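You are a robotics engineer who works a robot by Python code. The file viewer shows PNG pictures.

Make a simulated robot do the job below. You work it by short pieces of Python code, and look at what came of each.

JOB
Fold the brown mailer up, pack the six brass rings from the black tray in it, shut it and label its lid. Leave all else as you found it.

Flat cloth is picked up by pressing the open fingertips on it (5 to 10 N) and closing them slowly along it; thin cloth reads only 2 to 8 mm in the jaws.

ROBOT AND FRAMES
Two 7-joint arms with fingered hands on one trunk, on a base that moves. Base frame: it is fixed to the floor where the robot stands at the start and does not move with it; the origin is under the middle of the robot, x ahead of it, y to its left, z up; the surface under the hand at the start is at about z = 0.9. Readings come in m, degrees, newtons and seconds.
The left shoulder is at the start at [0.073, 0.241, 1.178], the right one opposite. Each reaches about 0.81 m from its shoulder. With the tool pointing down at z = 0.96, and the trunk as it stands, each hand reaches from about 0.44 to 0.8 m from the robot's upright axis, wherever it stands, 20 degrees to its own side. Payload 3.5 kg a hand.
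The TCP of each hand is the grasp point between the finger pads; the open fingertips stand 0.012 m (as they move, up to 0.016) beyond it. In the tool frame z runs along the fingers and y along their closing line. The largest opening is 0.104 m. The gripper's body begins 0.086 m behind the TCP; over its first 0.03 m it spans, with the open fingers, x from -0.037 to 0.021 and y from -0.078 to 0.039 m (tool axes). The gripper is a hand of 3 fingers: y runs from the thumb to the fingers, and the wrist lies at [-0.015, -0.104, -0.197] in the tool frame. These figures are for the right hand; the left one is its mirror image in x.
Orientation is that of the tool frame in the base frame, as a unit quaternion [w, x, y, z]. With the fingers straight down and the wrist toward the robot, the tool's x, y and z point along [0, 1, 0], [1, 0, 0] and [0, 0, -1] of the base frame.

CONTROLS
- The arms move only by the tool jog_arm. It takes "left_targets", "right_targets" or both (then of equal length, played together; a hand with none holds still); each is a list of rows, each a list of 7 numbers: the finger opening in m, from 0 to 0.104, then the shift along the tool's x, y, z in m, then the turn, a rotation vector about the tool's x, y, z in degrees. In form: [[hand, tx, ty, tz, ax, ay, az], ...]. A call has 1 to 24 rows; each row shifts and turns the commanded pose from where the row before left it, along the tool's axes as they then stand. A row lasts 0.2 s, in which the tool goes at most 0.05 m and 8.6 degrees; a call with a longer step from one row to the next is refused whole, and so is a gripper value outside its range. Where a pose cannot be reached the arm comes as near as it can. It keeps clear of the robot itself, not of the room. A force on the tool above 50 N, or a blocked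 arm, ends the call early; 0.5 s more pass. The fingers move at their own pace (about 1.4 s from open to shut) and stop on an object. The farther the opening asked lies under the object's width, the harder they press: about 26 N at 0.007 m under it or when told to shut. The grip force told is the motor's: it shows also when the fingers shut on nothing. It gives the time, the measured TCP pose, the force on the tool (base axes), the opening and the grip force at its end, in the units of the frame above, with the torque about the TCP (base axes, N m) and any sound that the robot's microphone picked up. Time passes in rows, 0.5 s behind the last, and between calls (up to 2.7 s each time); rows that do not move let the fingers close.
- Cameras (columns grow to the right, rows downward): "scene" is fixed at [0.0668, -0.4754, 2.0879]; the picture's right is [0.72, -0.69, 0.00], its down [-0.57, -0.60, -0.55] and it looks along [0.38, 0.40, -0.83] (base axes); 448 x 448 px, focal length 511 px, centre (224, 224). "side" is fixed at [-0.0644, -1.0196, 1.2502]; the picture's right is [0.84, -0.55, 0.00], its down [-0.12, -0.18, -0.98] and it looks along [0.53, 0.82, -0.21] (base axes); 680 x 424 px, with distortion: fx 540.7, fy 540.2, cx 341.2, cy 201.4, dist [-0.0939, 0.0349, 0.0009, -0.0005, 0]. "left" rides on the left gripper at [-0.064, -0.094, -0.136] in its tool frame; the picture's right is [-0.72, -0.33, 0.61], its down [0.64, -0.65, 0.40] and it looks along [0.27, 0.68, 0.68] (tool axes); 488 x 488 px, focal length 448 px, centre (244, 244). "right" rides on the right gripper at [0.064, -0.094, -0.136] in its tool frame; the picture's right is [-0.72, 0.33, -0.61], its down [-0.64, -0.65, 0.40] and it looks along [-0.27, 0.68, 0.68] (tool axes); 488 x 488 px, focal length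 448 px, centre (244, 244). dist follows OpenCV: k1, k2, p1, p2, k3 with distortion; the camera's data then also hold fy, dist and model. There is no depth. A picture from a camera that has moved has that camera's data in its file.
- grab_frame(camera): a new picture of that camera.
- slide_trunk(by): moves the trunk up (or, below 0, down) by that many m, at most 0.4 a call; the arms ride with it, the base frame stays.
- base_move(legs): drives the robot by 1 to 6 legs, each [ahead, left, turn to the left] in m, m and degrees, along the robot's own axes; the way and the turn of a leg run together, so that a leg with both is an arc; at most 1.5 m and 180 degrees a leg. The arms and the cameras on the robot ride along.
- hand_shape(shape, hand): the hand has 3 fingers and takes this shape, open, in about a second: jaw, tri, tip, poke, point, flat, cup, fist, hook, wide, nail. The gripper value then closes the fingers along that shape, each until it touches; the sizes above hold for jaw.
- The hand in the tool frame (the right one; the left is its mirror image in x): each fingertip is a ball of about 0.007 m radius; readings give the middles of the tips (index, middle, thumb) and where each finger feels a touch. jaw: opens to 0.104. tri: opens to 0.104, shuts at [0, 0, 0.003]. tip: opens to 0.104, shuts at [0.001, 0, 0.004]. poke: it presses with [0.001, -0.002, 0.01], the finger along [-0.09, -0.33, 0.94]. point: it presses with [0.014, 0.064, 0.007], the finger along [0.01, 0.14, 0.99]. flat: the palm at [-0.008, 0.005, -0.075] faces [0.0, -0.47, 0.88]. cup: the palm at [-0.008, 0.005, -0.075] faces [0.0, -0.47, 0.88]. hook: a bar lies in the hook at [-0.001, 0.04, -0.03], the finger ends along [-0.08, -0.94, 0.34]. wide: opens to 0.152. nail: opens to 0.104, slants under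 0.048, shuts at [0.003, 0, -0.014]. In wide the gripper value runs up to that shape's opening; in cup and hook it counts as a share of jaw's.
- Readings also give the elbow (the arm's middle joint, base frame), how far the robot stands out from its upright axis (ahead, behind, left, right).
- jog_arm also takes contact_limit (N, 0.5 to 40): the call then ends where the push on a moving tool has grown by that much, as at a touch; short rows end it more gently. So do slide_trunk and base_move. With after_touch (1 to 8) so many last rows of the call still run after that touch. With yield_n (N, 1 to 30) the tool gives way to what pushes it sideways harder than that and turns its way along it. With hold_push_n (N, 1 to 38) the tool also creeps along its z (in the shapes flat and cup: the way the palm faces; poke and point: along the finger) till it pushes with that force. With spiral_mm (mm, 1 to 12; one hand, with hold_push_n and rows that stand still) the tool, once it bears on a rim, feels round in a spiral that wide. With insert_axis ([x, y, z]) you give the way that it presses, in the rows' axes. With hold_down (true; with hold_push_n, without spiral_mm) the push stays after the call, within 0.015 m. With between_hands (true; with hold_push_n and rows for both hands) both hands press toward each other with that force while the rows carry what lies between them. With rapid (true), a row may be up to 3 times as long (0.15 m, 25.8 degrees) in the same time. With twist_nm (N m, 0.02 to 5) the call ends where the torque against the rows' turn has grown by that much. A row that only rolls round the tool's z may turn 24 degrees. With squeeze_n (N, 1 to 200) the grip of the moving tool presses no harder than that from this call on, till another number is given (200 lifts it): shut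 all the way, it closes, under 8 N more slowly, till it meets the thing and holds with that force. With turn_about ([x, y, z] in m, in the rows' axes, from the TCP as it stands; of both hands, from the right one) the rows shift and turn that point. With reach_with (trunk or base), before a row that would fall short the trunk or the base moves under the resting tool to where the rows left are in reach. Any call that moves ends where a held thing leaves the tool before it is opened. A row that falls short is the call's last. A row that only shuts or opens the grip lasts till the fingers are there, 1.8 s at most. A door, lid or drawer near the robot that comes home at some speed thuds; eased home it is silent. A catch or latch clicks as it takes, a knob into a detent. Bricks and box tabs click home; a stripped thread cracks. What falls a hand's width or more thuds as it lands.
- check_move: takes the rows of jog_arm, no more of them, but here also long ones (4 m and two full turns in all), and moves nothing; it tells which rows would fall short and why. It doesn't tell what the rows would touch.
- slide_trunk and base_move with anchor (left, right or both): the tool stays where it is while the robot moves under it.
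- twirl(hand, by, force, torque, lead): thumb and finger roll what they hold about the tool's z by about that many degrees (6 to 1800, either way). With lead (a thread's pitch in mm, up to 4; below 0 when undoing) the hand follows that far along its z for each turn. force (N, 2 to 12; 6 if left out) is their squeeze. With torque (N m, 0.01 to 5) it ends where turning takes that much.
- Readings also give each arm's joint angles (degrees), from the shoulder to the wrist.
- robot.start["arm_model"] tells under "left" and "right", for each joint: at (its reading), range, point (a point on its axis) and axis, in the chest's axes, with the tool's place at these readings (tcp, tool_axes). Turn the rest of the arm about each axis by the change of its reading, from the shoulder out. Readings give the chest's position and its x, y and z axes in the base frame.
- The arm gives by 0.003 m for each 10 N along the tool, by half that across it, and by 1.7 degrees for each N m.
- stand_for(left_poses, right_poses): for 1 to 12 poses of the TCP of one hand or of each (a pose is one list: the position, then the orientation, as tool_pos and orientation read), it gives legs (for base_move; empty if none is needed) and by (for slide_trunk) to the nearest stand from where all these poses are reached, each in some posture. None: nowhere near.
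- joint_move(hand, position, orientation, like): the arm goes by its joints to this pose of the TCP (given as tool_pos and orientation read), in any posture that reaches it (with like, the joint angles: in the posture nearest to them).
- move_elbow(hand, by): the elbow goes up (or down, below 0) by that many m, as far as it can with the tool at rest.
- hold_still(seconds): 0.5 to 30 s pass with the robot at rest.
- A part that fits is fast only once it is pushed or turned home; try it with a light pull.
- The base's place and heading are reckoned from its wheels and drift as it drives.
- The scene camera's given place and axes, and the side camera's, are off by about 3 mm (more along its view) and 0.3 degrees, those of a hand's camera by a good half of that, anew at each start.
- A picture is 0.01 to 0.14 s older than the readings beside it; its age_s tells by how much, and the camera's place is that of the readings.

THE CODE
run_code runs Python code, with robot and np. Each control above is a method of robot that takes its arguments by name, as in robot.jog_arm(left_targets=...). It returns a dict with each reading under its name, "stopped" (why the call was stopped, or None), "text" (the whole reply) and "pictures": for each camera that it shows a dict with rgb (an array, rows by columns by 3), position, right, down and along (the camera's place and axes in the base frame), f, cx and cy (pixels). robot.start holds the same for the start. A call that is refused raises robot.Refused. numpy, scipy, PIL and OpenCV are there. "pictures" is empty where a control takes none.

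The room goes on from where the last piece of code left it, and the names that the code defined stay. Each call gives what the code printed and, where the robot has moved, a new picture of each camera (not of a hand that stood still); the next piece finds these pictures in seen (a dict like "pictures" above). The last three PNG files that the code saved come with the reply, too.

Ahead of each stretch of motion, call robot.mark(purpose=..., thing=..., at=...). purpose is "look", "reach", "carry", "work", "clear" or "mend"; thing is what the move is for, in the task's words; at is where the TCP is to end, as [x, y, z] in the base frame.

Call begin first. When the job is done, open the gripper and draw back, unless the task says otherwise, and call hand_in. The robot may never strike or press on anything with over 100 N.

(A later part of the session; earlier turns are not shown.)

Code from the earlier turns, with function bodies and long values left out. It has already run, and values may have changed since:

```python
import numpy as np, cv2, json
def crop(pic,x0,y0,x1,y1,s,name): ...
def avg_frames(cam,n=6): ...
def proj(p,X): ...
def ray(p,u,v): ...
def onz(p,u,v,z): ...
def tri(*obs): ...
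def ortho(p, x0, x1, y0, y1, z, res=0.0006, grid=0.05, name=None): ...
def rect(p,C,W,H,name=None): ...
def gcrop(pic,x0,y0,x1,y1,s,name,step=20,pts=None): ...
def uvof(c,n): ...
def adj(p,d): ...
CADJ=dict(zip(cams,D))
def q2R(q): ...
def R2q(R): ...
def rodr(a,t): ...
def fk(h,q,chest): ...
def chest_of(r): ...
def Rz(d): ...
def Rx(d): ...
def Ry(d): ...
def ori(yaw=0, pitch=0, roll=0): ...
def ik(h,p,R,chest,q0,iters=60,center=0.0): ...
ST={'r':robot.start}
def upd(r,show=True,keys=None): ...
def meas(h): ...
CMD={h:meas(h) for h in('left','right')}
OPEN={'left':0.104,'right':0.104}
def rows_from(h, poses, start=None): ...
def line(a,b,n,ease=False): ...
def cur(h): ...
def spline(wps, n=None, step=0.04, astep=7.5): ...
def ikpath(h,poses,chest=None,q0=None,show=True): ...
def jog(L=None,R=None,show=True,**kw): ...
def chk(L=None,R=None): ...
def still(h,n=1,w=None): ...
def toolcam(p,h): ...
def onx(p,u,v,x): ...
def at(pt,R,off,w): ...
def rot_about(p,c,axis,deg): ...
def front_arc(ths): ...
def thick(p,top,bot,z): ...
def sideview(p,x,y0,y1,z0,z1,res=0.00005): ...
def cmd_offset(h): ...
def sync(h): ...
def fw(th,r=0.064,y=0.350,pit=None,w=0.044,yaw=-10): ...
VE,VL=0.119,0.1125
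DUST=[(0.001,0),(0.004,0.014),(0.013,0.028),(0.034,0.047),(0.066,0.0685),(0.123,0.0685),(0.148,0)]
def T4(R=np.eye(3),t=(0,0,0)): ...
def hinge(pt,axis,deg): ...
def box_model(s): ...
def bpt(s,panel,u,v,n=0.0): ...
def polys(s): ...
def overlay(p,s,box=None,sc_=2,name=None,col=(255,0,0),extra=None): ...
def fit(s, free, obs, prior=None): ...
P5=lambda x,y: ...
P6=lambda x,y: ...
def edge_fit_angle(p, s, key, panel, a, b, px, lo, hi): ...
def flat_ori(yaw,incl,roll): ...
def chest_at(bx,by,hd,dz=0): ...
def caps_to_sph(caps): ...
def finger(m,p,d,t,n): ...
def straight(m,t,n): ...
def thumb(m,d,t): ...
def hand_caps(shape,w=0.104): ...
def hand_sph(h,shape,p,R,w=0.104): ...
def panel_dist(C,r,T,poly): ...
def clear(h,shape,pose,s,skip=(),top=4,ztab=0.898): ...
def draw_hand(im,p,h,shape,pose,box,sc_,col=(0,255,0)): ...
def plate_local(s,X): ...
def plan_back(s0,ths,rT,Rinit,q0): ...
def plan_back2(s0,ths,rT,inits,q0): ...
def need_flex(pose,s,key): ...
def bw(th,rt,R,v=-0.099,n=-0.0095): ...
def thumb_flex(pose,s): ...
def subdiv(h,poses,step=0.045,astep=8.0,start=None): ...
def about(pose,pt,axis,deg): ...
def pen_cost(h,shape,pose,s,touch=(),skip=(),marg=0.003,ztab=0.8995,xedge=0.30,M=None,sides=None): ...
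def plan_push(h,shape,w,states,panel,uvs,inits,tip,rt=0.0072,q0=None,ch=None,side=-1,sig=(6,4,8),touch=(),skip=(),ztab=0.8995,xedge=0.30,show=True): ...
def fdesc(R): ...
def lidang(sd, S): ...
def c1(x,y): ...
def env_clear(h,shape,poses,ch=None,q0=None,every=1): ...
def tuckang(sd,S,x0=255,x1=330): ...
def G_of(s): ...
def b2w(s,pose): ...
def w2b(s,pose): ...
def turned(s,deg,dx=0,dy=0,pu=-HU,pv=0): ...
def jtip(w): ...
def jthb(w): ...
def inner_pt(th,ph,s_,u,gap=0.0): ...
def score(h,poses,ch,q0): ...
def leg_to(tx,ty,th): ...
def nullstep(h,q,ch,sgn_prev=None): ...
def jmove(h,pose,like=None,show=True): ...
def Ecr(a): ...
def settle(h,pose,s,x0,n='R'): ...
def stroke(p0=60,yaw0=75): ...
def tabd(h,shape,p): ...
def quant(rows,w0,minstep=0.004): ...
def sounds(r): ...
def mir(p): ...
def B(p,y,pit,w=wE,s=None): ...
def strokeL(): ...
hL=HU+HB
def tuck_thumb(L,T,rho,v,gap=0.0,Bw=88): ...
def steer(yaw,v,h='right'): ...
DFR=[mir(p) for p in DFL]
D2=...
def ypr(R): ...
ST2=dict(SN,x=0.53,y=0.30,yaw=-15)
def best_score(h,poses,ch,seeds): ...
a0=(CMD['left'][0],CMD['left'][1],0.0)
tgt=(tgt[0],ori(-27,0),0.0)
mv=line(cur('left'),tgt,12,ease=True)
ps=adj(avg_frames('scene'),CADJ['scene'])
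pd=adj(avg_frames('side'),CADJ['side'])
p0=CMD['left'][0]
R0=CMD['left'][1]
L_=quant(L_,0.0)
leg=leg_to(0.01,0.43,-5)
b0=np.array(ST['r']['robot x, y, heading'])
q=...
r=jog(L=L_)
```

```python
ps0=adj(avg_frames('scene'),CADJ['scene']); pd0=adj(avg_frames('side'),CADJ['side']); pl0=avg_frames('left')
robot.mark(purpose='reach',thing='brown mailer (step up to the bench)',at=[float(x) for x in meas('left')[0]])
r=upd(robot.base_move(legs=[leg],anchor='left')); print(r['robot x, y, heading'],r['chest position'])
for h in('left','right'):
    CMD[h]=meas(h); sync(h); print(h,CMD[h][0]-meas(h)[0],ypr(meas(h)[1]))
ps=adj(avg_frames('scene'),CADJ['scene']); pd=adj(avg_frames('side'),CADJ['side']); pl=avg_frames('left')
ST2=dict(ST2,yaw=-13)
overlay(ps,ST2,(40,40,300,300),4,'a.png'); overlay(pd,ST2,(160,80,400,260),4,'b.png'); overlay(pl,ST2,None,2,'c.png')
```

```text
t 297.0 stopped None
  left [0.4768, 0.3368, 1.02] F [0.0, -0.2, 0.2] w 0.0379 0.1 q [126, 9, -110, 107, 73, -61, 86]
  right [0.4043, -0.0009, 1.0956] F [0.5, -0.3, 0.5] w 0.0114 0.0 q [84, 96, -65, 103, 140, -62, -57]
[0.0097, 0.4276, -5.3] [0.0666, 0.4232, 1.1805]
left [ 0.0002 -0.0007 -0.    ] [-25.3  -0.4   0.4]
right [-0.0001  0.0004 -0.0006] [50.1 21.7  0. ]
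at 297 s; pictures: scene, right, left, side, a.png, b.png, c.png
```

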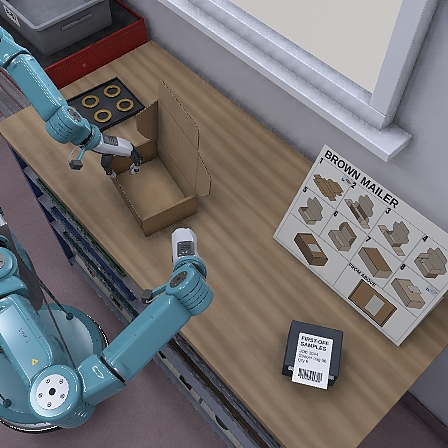

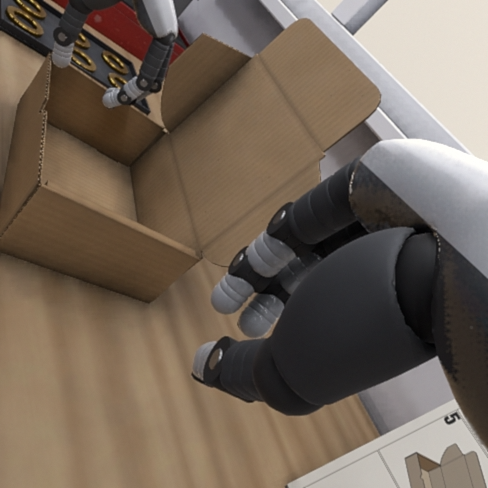

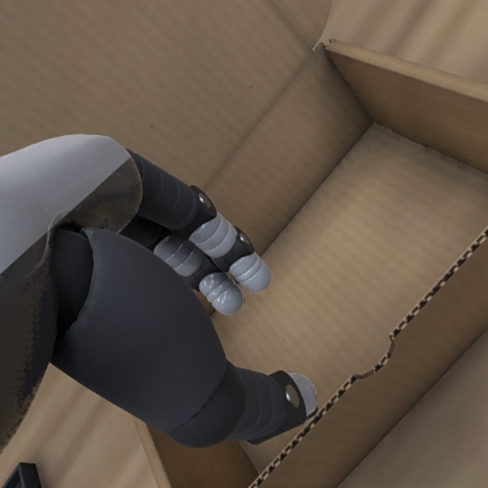

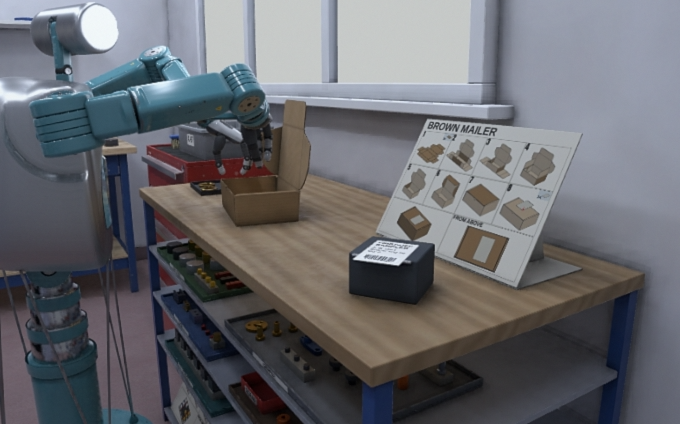

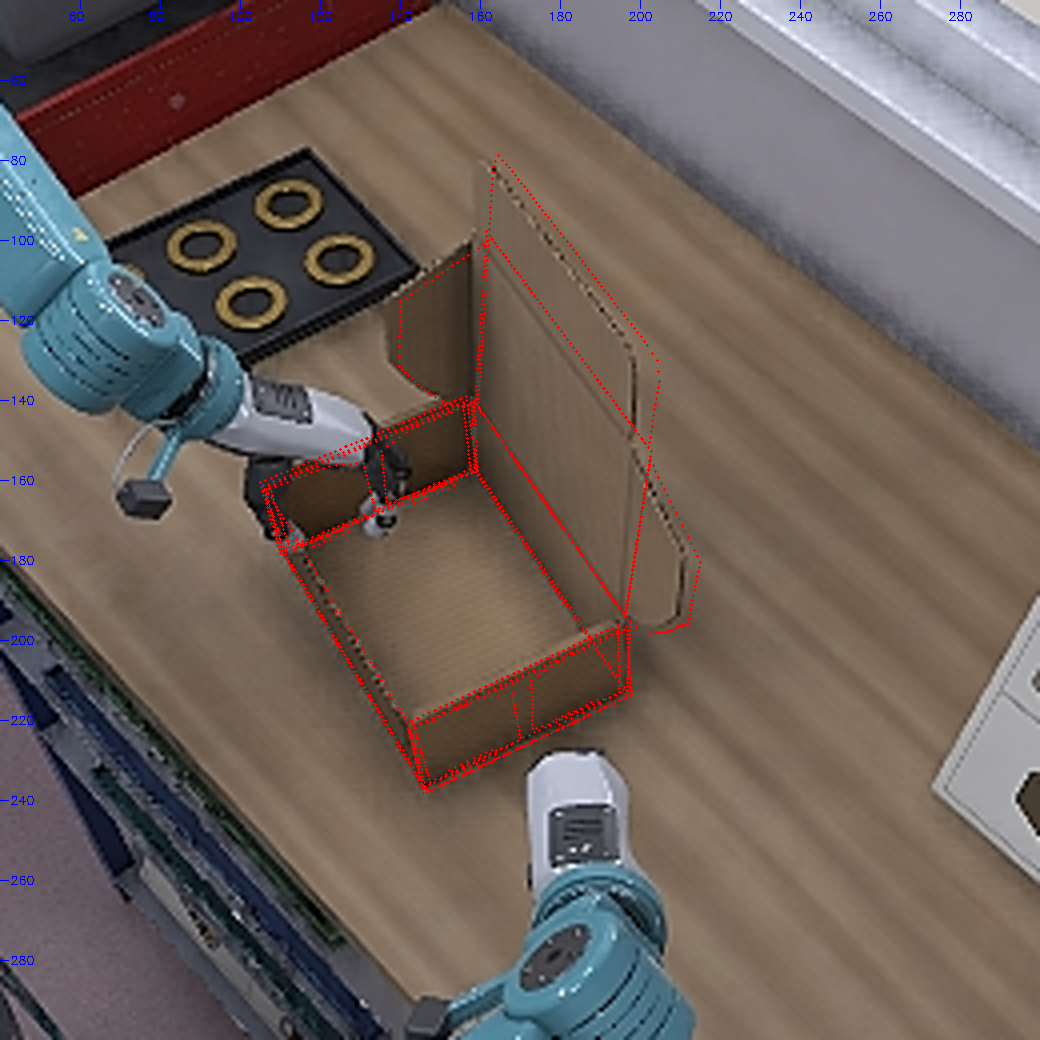

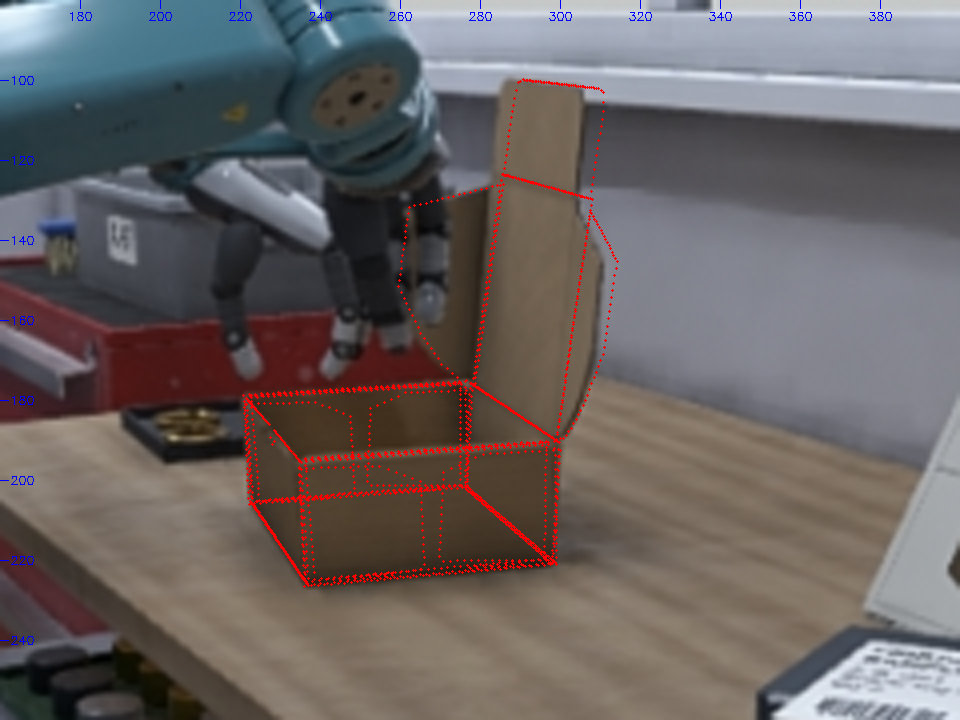

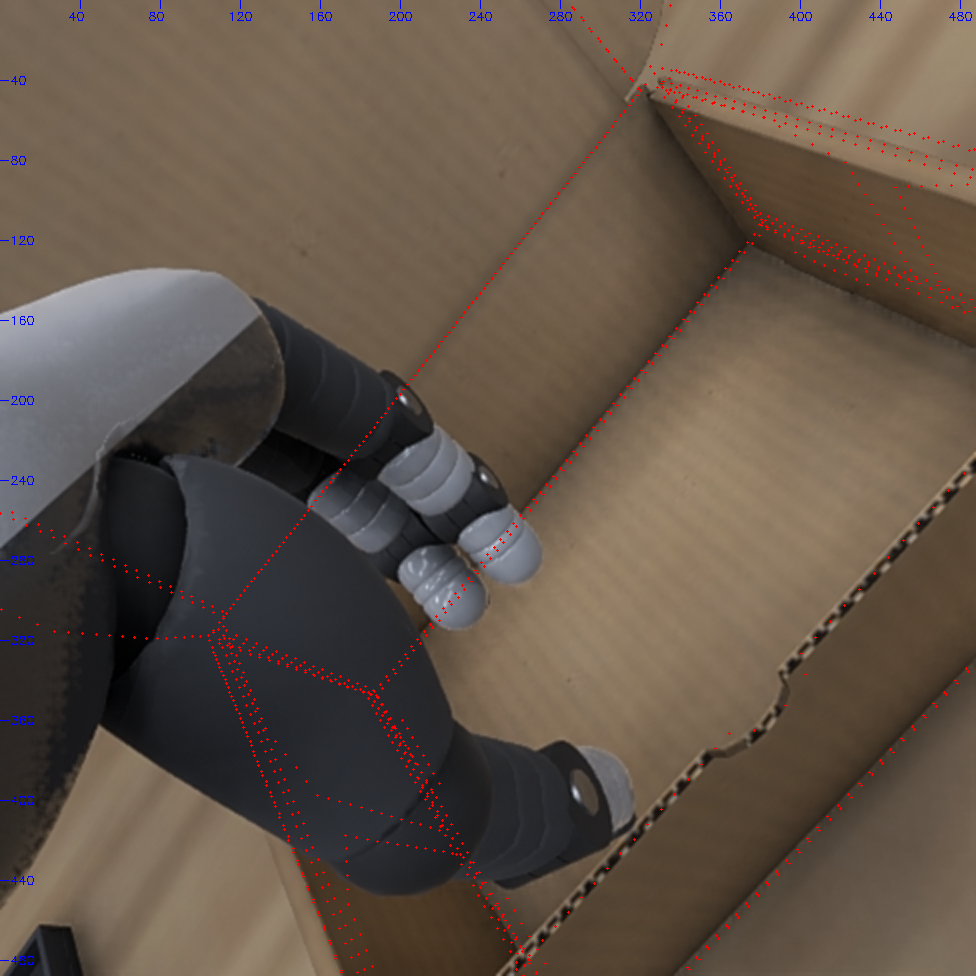

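```python
pr=avg_frames('right')
S1=dict(ST2,x=0.5295,y=0.304,yaw=-14.3,L=-1.5)
overlay(pr,S1,(0,0,400,320),3,'a.png'); overlay(pl,S1,None,2,'b.png'); overlay(ps,S1,(90,70,230,250),6,'c.png')
```

```text
at 297 s; pictures: a.png, b.png, c.png
```

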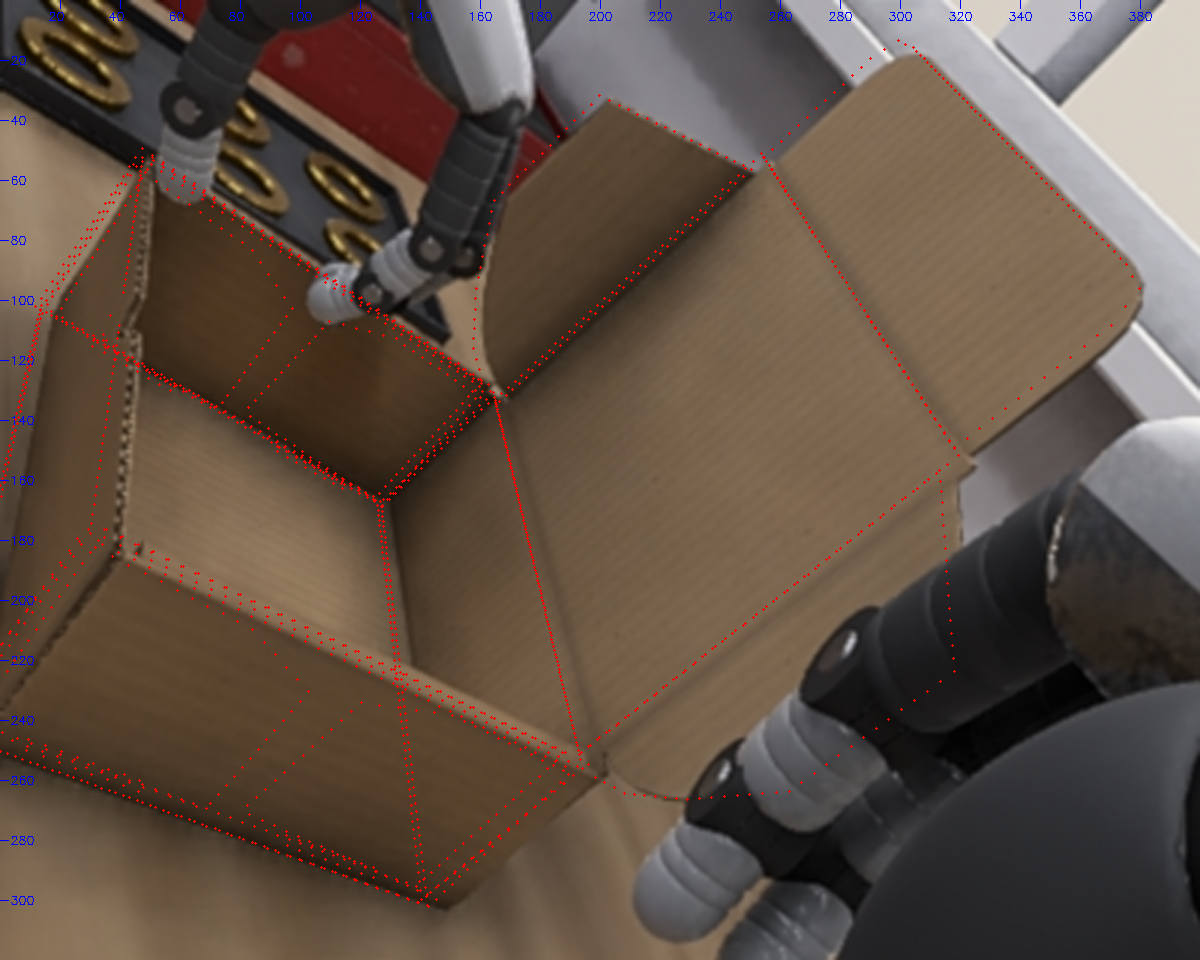

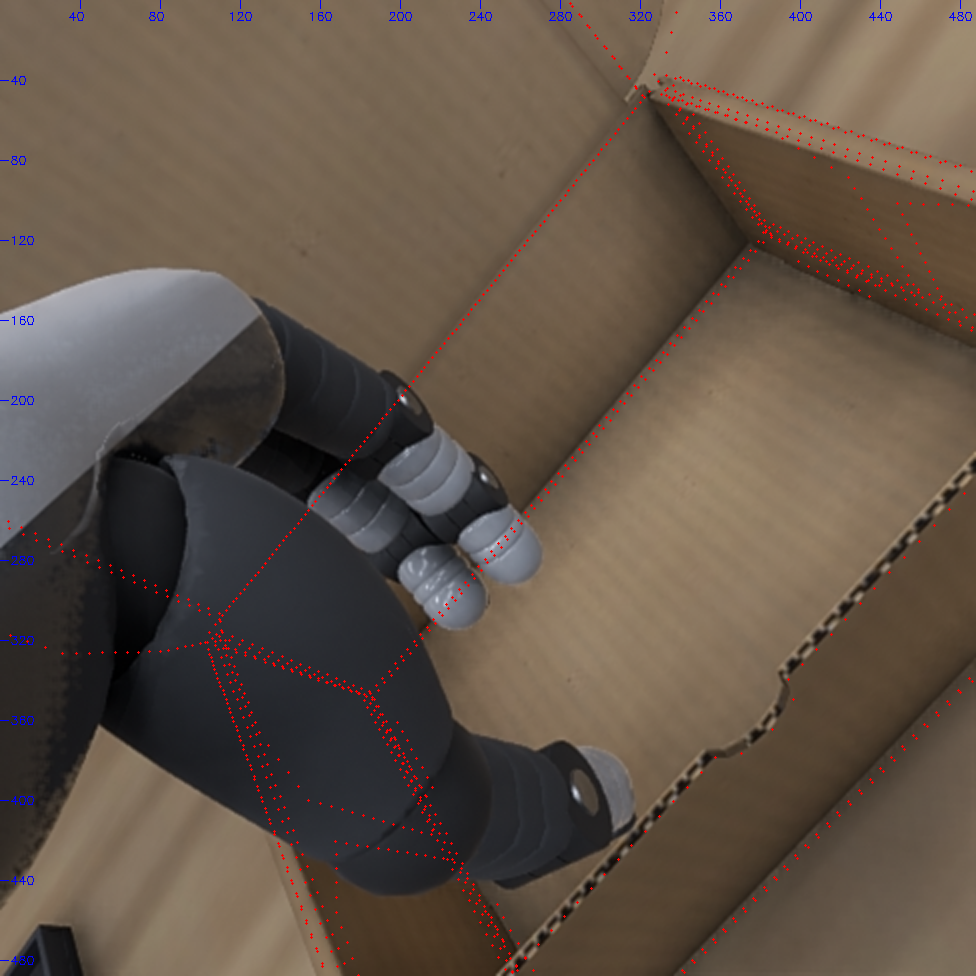

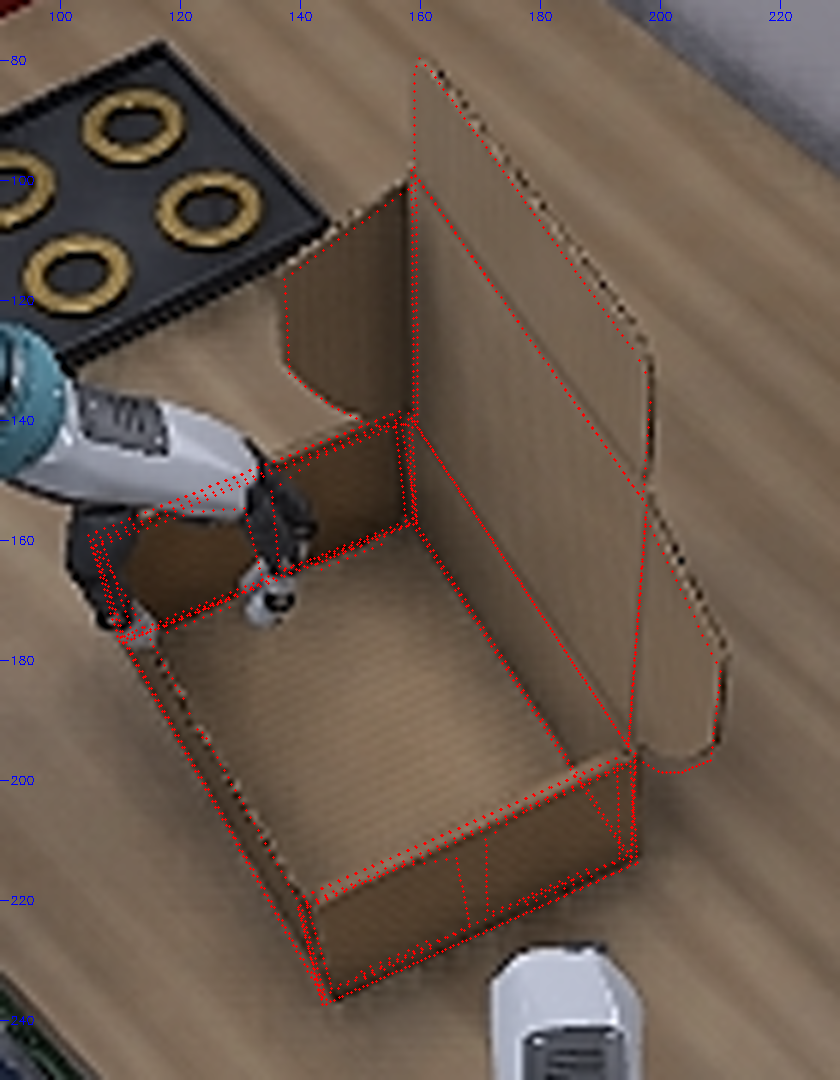

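```python
SN=dict(S1,x=0.531,y=0.303,yaw=-13.8); S0=dict(SN,x=0,y=0,z=0,yaw=0)
def flap_angle(h,pose,s,key):
    # smallest flap angle (from 170 downwards) at which the flap just touches the hand
    C,r_,n=hand_sph(h,'jaw',*pose); last=None
    for a in np.arange(170,-30,-1.0):
        T,poly=box_model(dict(s,**{key:a}))[key]; d,z,ins=panel_dist(C,r_,T,poly)
        if d.min()<0: 
            i=np.argmin(d); loc=np.linalg.inv(T)@np.r_[C[i],1]; return a,str(n[i]),np.round([loc[0]-hL,abs(loc[1])-VL],3)
    return None
seq=DFR[:5]+[mir(p) for p in D2[1:]]
for p in seq:
    for L in(-1.5,4):
        s=dict(S0,L=L); print(np.round(p[0],3),L,flap_angle('right',p,s,'dR'),clear('right','jaw',p,s,skip=('dR',),top=2,ztab=-0.003))
print(DUST)
```

```text
[ 0.113 -0.171  0.125] -1.5 (np.float64(3.0), 'i1', array([0.127, 0.069])) [(37, 'L', 'i2'), (59, 'oR', 'i3')]
[ 0.113 -0.171  0.125] 4 (np.float64(-7.0), 'i1', array([0.126, 0.071])) [(40, 'L', 'i2'), (59, 'oR', 'i3')]
[ 0.102 -0.17   0.126] -1.5 (np.float64(4.0), 'i1', array([0.122, 0.065])) [(35, 'L', 'i2'), (56, 'oR', 'i3')]
[ 0.102 -0.17   0.126] 4 (np.float64(-5.0), 'i3', array([0.051, 0.047])) [(36, 'L', 'i2'), (56, 'oR', 'i3')]
[ 0.073 -0.171  0.127] -1.5 (np.float64(40.0), 'i1', array([0.093, 0.053])) [(37, 'L', 'm2'), (54, 'oR', 'i3')]
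[ 0.073 -0.171  0.127] 4 (np.float64(32.0), 'i2', array([0.069, 0.046])) [(37, 'L', 'm2'), (54, 'oR', 'i3')]
[ 0.052 -0.164  0.124] -1.5 (np.float64(59.0), 'i2', array([0.063, 0.057])) [(39, 'L', 'm2'), (48, 'oR', 'i3')]
[ 0.052 -0.164  0.124] 4 (np.float64(56.0), 'i2', array([0.067, 0.052])) [(36, 'L', 'm2'), (48, 'oR', 'i3')]
[ 0.037 -0.148  0.123] -1.5 (np.float64(77.0), 'i2', array([0.061, 0.061])) [(38, 'oR', 'th3'), (38, 'sR', 'th3')]
[ 0.037 -0.148  0.123] 4 (np.float64(76.0), 'i2', array([0.066, 0.055])) [(34, 'L', 'm2'), (38, 'oR', 'th3')]
[ 0.033 -0.111  0.131] -1.5 (np.float64(111.0), 'i2', array([0.069, 0.061])) [(32, 'iR', 'th3'), (32, 'oR', 'th3')]
[ 0.033 -0.111  0.131] 4 (np.float64(114.0), 'i2', array([0.074, 0.054])) [(29, 'L', 'm2'), (32, 'iR', 'th3')]
[ 0.042 -0.093  0.131] -1.5 (np.float64(136.0), 'm2', array([0.071, 0.042])) [(26, 'L', 'm3'), (36, 'iR', 'th3')]
[ 0.042 -0.093  0.131] 4 (np.float64(144.0), 'm2', array([0.075, 0.036])) [(19, 'L', 'm2'), (36, 'iR', 'th3')]
[ 0.052 -0.082  0.131] -1.5 (np.float64(155.0), 'm2', array([0.072, 0.041])) [(16, 'L', 'm3'), (41, 'iR', 'th3')]
[ 0.052 -0.082  0.131] 4 (np.float64(164.0), 'm2', array([0.074, 0.037])) [(9, 'L', 'm2'), (36, 'T', 'm1')]
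[(0.001, 0), (0.004, 0.014), (0.013, 0.028), (0.034, 0.047), (0.066, 0.0685), (0.123, 0.0685), (0.148, 0)]
at 297 s; pictures: none, as the robot has not moved
```

```python
def sh(p,d,w=None): return (p[0]+np.array(d,float),p[1],p[2] if w is None else w)
e0=sh(DFR[0],(0.012,-0.05,0.004)); e1=sh(DFR[0],(0.011,-0.006,0.0))
pushR=[b2w(SN,p) for p in [e1,sh(DFR[1],(0,-0.002,0))]+DFR[2:5]+[mir(p) for p in D2[1:]]]
app=spline([cur('right'),b2w(SN,e0)],step=0.04)
for p in app+line(b2w(SN,e0),pushR[0],3): print(np.round(p[0],3),clear('right','jaw',p,SN,top=2))
allR=subdiv('right',app+pushR,step=0.045)
print(len(allR)); c=chk(R=allR[:24])
q=env_clear('right','jaw',allR)
print('other family')
q=env_clear('right','jaw',[b2w(SN,e0)]+pushR,q0=[91,50,-85,55,-25,68,96])
```

```text
[0.437 0.009 1.084] [(143, 'dR', 'm2'), (169, 'table', 'th3')]
[0.47  0.019 1.074] [(111, 'dR', 'm2'), (159, 'table', 'th3')]
[0.502 0.029 1.063] [(81, 'dR', 'm2'), (145, 'L', 'm2')]
[0.535 0.039 1.053] [(54, 'dR', 'm2'), (120, 'L', 'i2')]
[0.568 0.049 1.042] [(32, 'dR', 'i2'), (101, 'L', 'i2')]
[0.6   0.059 1.031] [(28, 'dR', 'i1'), (88, 'L', 'i2')]
[0.603 0.073 1.03 ] [(18, 'dR', 'i1'), (74, 'L', 'i2')]
[0.607 0.087 1.029] [(13, 'dR', 'i1'), (61, 'L', 'i2')]
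[0.61  0.102 1.027] [(8, 'dR', 'i1'), (47, 'L', 'i2')]
16
every row is in reach
0 [0.437 0.009 1.084] card 282 disp 251 table(arm) 264 e 0.000 m 23 [ 81  89 -63  96 141 -62 -60] elb [ 0.07 -0.12  1.18] wr [ 0.35 -0.14  1.22]
1 [0.47  0.019 1.074] card 251 disp 226 table(arm) 240 e 0.000 m 26 [ 71  81 -53  89 138 -65 -62] elb [ 0.11 -0.12  1.16] wr [ 0.38 -0.14  1.21]
2 [0.502 0.029 1.063] card 222 disp 202 table(arm) 204 e 0.000 m 34 [ 63  69 -38  80 130 -73 -61] elb [ 0.15 -0.1   1.12] wr [ 0.42 -0.14  1.19]
3 [0.535 0.039 1.053] card 194 disp 178 table(arm) 167 e 0.000 m 34 [ 63  56 -29  70 120 -81 -63] elb [ 0.2  -0.07  1.09] wr [ 0.46 -0.13  1.17]
4 [0.568 0.049 1.042] card 168 disp 161 table(arm) 146 e 0.000 m 27 [ 69  46 -27  56 114 -88 -69] elb [ 0.25 -0.04  1.09] wr [ 0.5  -0.13  1.16]
5 [0.6   0.059 1.031] card 145 disp 153 table(arm) 161 e 0.000 m 21 [ 79  36 -28  33 109 -94 -80] elb [ 0.29 -0.01  1.12] wr [ 0.54 -0.13  1.14]
6 [0.61  0.102 1.027] card 155 disp 179 table(arm) 137 e 0.000 m 27 [ 73  34 -26  44 108 -88 -74] elb [0.29 0.   1.09] wr [ 0.55 -0.08  1.14]
7 [0.589 0.111 1.028] card 161 disp 183 table(arm) 136 e 0.000 m 24 [ 73  35 -28  46 109 -91 -67] elb [ 0.29 -0.    1.09] wr [ 0.55 -0.08  1.14]
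8 [0.561 0.12  1.029] card 200 disp 190 table(arm) 112 e 0.000 m 33 [ 59  42 -21  71 111 -82 -61] elb [ 0.24 -0.03  1.05] wr [ 0.5  -0.07  1.14]
9 [0.542 0.132 1.026] card 220 disp 196 table(arm) 107 e 0.000 m 37 [ 51  44 -16  81 110 -78 -57] elb [ 0.22 -0.04  1.03] wr [ 0.48 -0.05  1.13]
10 [0.532 0.15  1.025] card 237 disp 210 table(arm) 98 e 0.000 m 44 [ 44  43 -12  91 107 -71 -51] elb [ 0.2  -0.03  1.01] wr [ 0.45 -0.03  1.12]
11 [0.534 0.169 1.029] card 252 disp 234 table(arm) 93 e 0.000 m 45 [ 39  42  -9  99 101 -64 -44] elb [ 0.18 -0.03  1.  ] wr [ 0.43 -0.01  1.12]
12 [0.537 0.187 1.033] card 269 disp 261 table(arm) 91 e 0.000 m 37 [ 35  42  -9 107  92 -56 -35] elb [ 0.17 -0.03  0.99] wr [0.42 0.02 1.12]
13 [0.543 0.195 1.033] card 276 disp 280 table(arm) 93 e 0.000 m 34 [ 36  42 -12 110  85 -53 -27] elb [ 0.18 -0.03  0.99] wr [0.41 0.04 1.12]
14 [0.549 0.203 1.033] card 278 disp 295 table(arm) 95 e 0.000 m 32 [ 38  42 -15 112  76 -51 -18] elb [ 0.18 -0.03  0.99] wr [0.41 0.06 1.13]
15 [0.562 0.211 1.033] card 278 disp 304 table(arm) 90 e 0.000 m 31 [ 38  41 -17 113  68 -49 -11] elb [ 0.19 -0.02  0.99] wr [0.41 0.07 1.12]
other family
0 [0.6   0.059 1.031] card 145 disp 153 table(arm) 192 e 0.000 m 31 [ 92  43 -81  33 -27  84  91] elb [ 0.28 -0.03  1.15] wr [ 0.54 -0.13  1.14]
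1 [0.61  0.102 1.027] card 155 disp 179 table(arm) 188 e 0.000 m 40 [ 90  44 -79  44 -28  75  95] elb [ 0.28 -0.03  1.15] wr [ 0.55 -0.08  1.14]
2 [0.589 0.111 1.028] card 161 disp 183 table(arm) 189 e 0.000 m 37 [ 90  45 -80  46 -29  78 102] elb [ 0.28 -0.03  1.15] wr [ 0.55 -0.08  1.14]
3 [0.561 0.12  1.029] card 200 disp 190 table(arm) 190 e 0.000 m 52 [ 86  57 -78  70 -30  63 102] elb [ 0.22 -0.07  1.14] wr [ 0.5  -0.07  1.14]
4 [0.542 0.132 1.026] card 220 disp 196 table(arm) 182 e 0.000 m 59 [ 83  62 -77  81 -30  56 103] elb [ 0.2  -0.09  1.14] wr [ 0.48 -0.05  1.13]
5 [0.532 0.15  1.025] card 237 disp 210 table(arm) 172 e 0.000 m 53 [ 80  66 -76  91 -28  46 105] elb [ 0.18 -0.1   1.14] wr [ 0.45 -0.03  1.12]
6 [0.537 0.187 1.033] card 269 disp 261 table(arm) 167 e 0.000 m 37 [ 83  70 -83 107 -32  20 113] elb [ 0.17 -0.1   1.15] wr [0.42 0.02 1.12]
7 [0.549 0.203 1.033] card 278 disp 299 table(arm) 178 e 0.000 m 31 [ 111   66 -116  112  -33    3  122] elb [ 0.19 -0.1   1.2 ] wr [0.41 0.06 1.13]
8 [0.562 0.211 1.033] card 278 disp 311 table(arm) 174 e 0.000 m 30 [ 112   63 -117  113  -13   -5  104] elb [ 0.2  -0.09  1.2 ] wr [0.41 0.07 1.12]
at 297 s; pictures: scene, side
```

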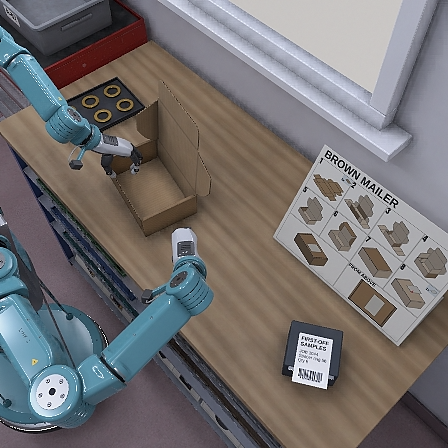

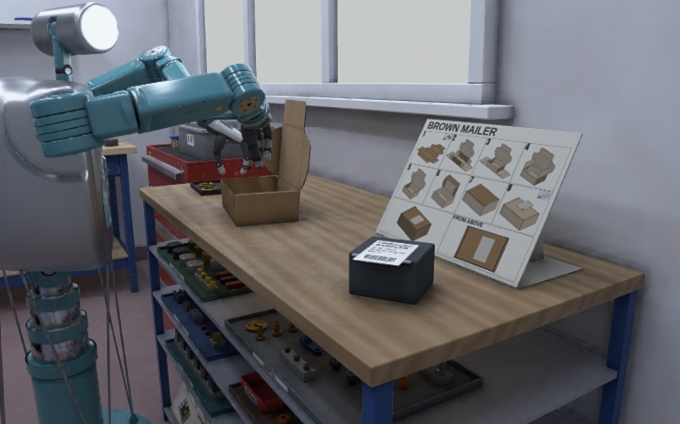

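```python
print(set(hand_sph('left','jaw',*cur('left'))[2]))
holdL=B((-0.007,0.03,0.016),-10,0,0.04)
upL=B((-0.02,0.032,0.105),-10,0,0.04)
LL=spline([cur('left'),upL,B((-0.009,0.03,0.06),-10,0,0.04),holdL],step=0.022)
def hdist(a,b,sa='jaw',sb='jaw'):
    Ca,ra,na=hand_sph('left',sa,*a); Cb,rb,nb=hand_sph('right',sb,*b)
    D=np.linalg.norm(Ca[:,None]-Cb[None],axis=2)-ra[:,None]-rb[None]; i,j=np.unravel_index(D.argmin(),D.shape); return round(D.min()*1000),str(na[i]),str(nb[j])
for p in LL: print(np.round(w2b(SN,p)[0],3),clear('left','jaw',p,SN,top=3))
for p in pushR: print(hdist(holdL,p))
print(len(LL),len(app))
```

```text
{np.str_('th1'), np.str_('cam'), np.str_('palm'), np.str_('i2'), np.str_('i1'), np.str_('m2'), np.str_('m1'), np.str_('stalk'), np.str_('m3'), np.str_('i3'), np.str_('j6'), np.str_('th3'), np.str_('th2'), np.str_('wrist')}
[-0.038  0.027  0.115] [(29, 'F', 'th3'), (66, 'dL', 'palm'), (76, 'L', 'm1')]
[-0.023  0.031  0.108] [(32, 'F', 'th3'), (54, 'dL', 'palm'), (60, 'L', 'm1')]
[-0.016  0.032  0.096] [(31, 'F', 'th3'), (50, 'dL', 'palm'), (52, 'L', 'm1')]
[-0.011  0.031  0.075] [(29, 'F', 'th2'), (45, 'L', 'm1'), (50, 'B', 'm2')]
[-0.009  0.03   0.055] [(26, 'F', 'th2'), (41, 'B', 'm1'), (41, 'L', 'm1')]
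[-0.007  0.03   0.035] [(18, 'F', 'th1'), (24, 'floor', 'th3'), (28, 'table', 'th3')]
[-0.007  0.03   0.016] [(5, 'floor', 'th3'), (9, 'table', 'th3'), (17, 'F', 'th1')]
(191, 'i1', 'i3')
(178, 'i1', 'i3')
(167, 'i1', 'i3')
(155, 'i1', 'i3')
(138, 'palm', 'i3')
(103, 'palm', 'i3')
(88, 'i1', 'i3')
(81, 'i1', 'i3')
7 6
at 297 s; pictures: none, as the robot has not moved
```

```python
RR=spline([cur('right'),b2w(SN,e0),pushR[0]],n=9)
RR=[(p,R,0.008) for p,R,w in RR]
for p in RR[-4:]: print(np.round(p[0],3),clear('right','jaw',p,SN,top=2))
LL2=spline([cur('left'),upL,B((-0.009,0.03,0.06),-10,0,0.04),holdL],n=9); LL2=[(p,R,OPEN['left']) for p,R,w in LL2]
assert min(clear('right','jaw',p,SN,top=1)[0][0] for p in RR)>=4
robot.mark(purpose='reach',thing='brown mailer (floor and right dust flap)',at=[float(x) for x in pushR[0][0]])
r=jog(L=LL2,R=subdiv('right',RR,step=0.05,astep=8.5)[:9] if False else RR)
robot.mark(purpose='work',thing='brown mailer (hold the floor down)',at=[float(x) for x in holdL[0]-[0,0,0.004]])
r=jog(L=still('left',4),hold_push_n=22,hold_down=True)
pr=avg_frames('right'); pl=avg_frames('left')
overlay(pr,SN,None,2,'a.png'); overlay(pl,SN,None,2,'b.png')
```

```text
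[0.582 0.04  1.038] [(40, 'dR', 'i2'), (107, 'L', 'i2')]
[0.596 0.052 1.033] [(32, 'dR', 'i2'), (94, 'L', 'i2')]
[0.605 0.07  1.03 ] [(21, 'dR', 'i1'), (77, 'L', 'i2')]
[0.61  0.102 1.027] [(8, 'dR', 'i1'), (47, 'L', 'i2')]
t 299.3 stopped None
  left [0.5318, 0.3335, 0.9172] F [0.5, 0.2, 0.3] w 0.0379 0.0 q [109, 7, -115, 95, 58, -55, 86]
  right [0.6102, 0.102, 1.0287] F [0.5, -0.6, 0.2] w 0.0077 0.1 q [83, 42, -63, 44, 139, -78, -81]
  extra {"left joints allow a turn about the tool's z of": [40.0, -90.0], "right joints allow a turn about the tool's z of": [60.0, -10.0]}
   left meas-cmd mm [ 0.4 -0.3 -0.8] deg [ 0.1 -0.2 -0.3] tips [[-0.0062, 0.0276, 0.0036], [0.0108, 0.0271, 0.0038], [0.0007, -0.0283, 0.0033]]
   right meas-cmd mm [0.5 0.3 1.3] deg [-0.1 -0.  -0.3] tips [[0.0062, 0.0111, 0.0049], [-0.0118, 0.0106, 0.0039], [-0.0003, -0.012, 0.0029]]
t 300.4 stopped None
  left [0.5328, 0.3333, 0.9152] F [-1.5, 2.8, 23.4] w 0.0412 0.0 q [108, 7, -115, 94, 58, -55, 85]
  right [0.6086, 0.1026, 1.0299] F [0.8, 0.4, -0.3] w 0.0077 0.0 q [83, 42, -63, 44, 139, -78, -81]
  extra {'left_mean force': [-0.75, 0.96, 13.65], 'left_still pressing with': 22, 'left_touch': [[-0.0098, 0.0261, 0.0128], [0.0079, 0.0258, 0.0117], [-0.0029, -0.0324, 0.0122]], 'right_mean force': [0.0, 0.22, -0.34], "left joints allow a turn about the tool's z of": [30.0, -90.0]}
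   left meas-cmd mm [ 1.4 -0.5 -2.8] deg [-0.3 -0.  -0.2] tips [[-0.0062, 0.0265, 0.0035], [0.0108, 0.0271, 0.0038], [0.0014, -0.0292, 0.0028]]
   (cmd reset to measured)
at 300 s; pictures: scene, right, left, side, a.png, b.png
```

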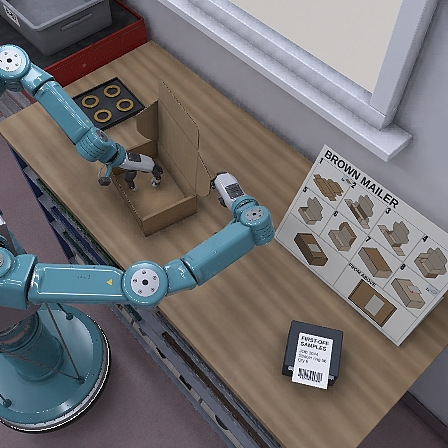

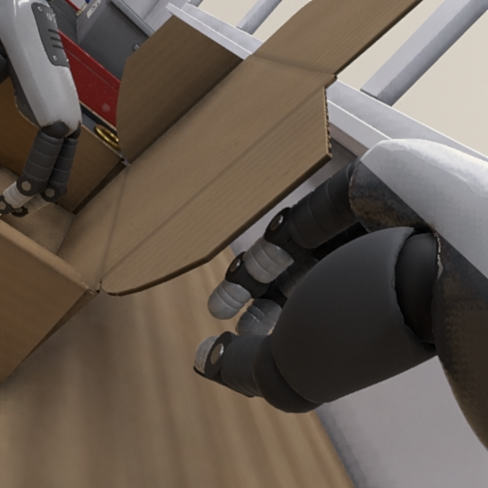

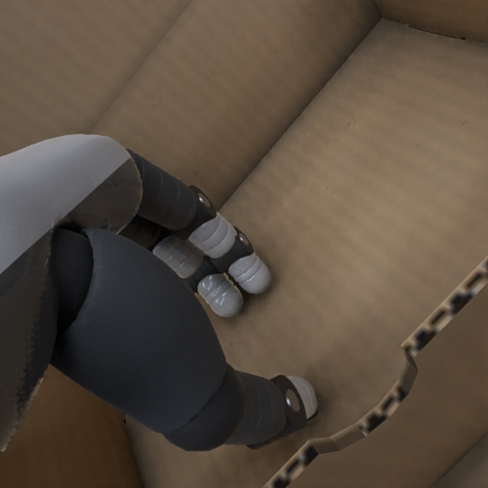

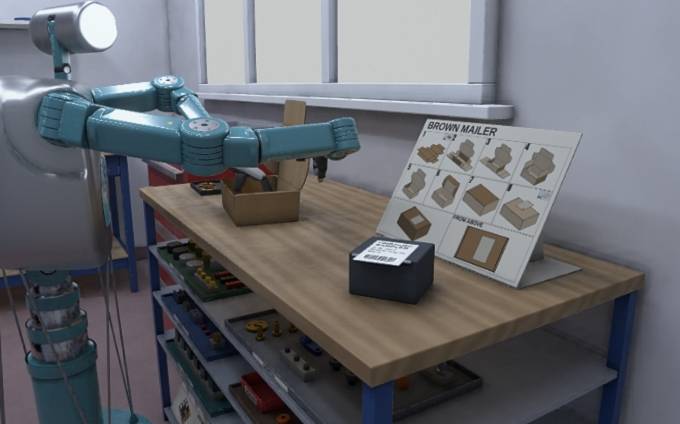

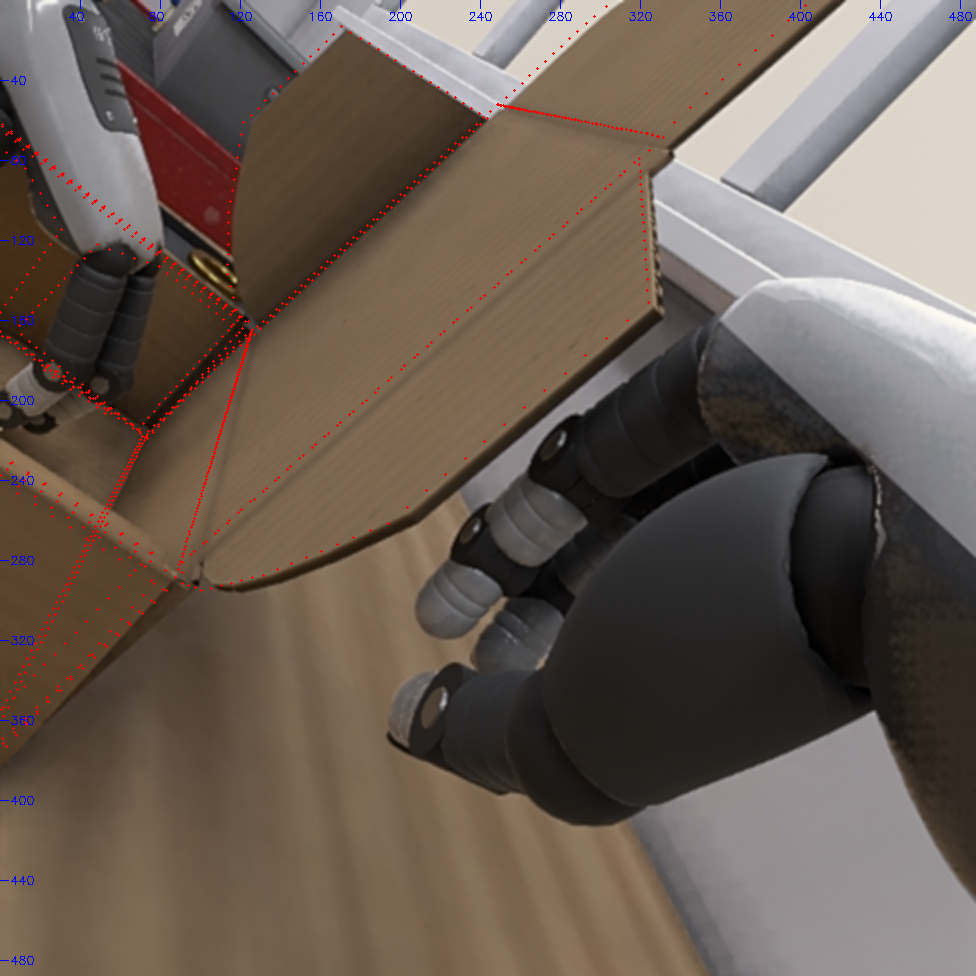

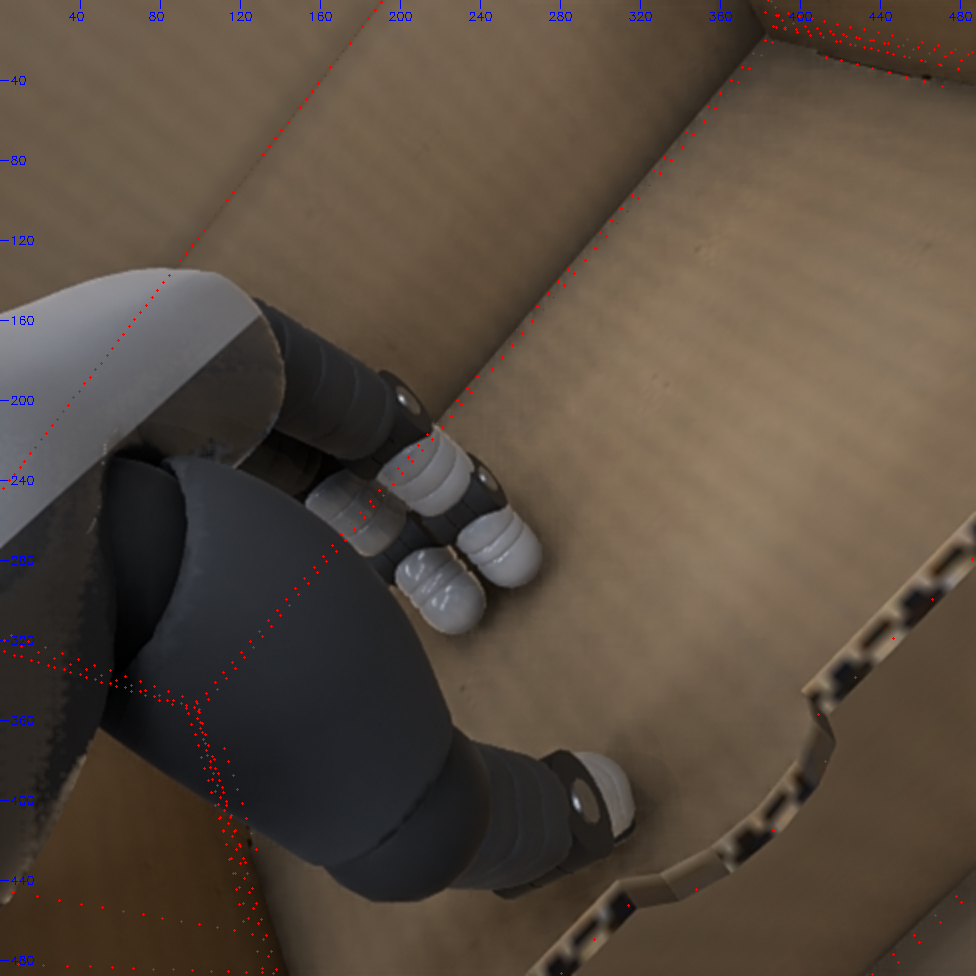

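```python
PP=subdiv('right',pushR[1:-1],step=0.012,astep=4); print(len(PP)); c=chk(R=PP)
robot.mark(purpose='work',thing='brown mailer (fold the right dust flap)',at=[float(x) for x in pushR[-1][0]])
r=jog(R=PP); print(sounds(r))
pr=avg_frames('right'); ps=adj(avg_frames('scene'),CADJ['scene']); pd=adj(avg_frames('side'),CADJ['side'])
s=dict(SN,dR=130,L=-3)
overlay(pr,s,None,2,'a.png'); overlay(ps,s,(90,70,230,250),6,'b.png')
```

```text
16
every row is in reach
t 304.1 stopped None
  left [0.532, 0.3336, 0.915] F [-0.3, 2.3, 20.6] w 0.0396 0.5 q [108, 7, -115, 94, 57, -56, 86]
  right [0.5455, 0.2029, 1.035] F [-2.3, -1.4, -1.0] w 0.009 0.1 q [99, 67, -101, 112, 104, -7, -17]
  extra {'left_still pressing with': 22, 'left_touch': [[-0.0091, 0.0239, 0.0112], [0.0071, 0.0248, 0.0113], [-0.0017, -0.0294, 0.0112]], 'right_touch': [None, [-0.0133, 0.0324, 0.0005], None], "right joints allow a turn about the tool's z of": [0.0, 0.0]}
   right meas-cmd mm [-3.8 -0.3  1.6] deg [ 0.3 -0.  -0.1] tips [[0.0062, 0.0111, 0.0049], [-0.0117, 0.0126, 0.0038], [-0.0003, -0.012, 0.0029]]
{}
at 304 s; pictures: scene, right, side, a.png, b.png
```

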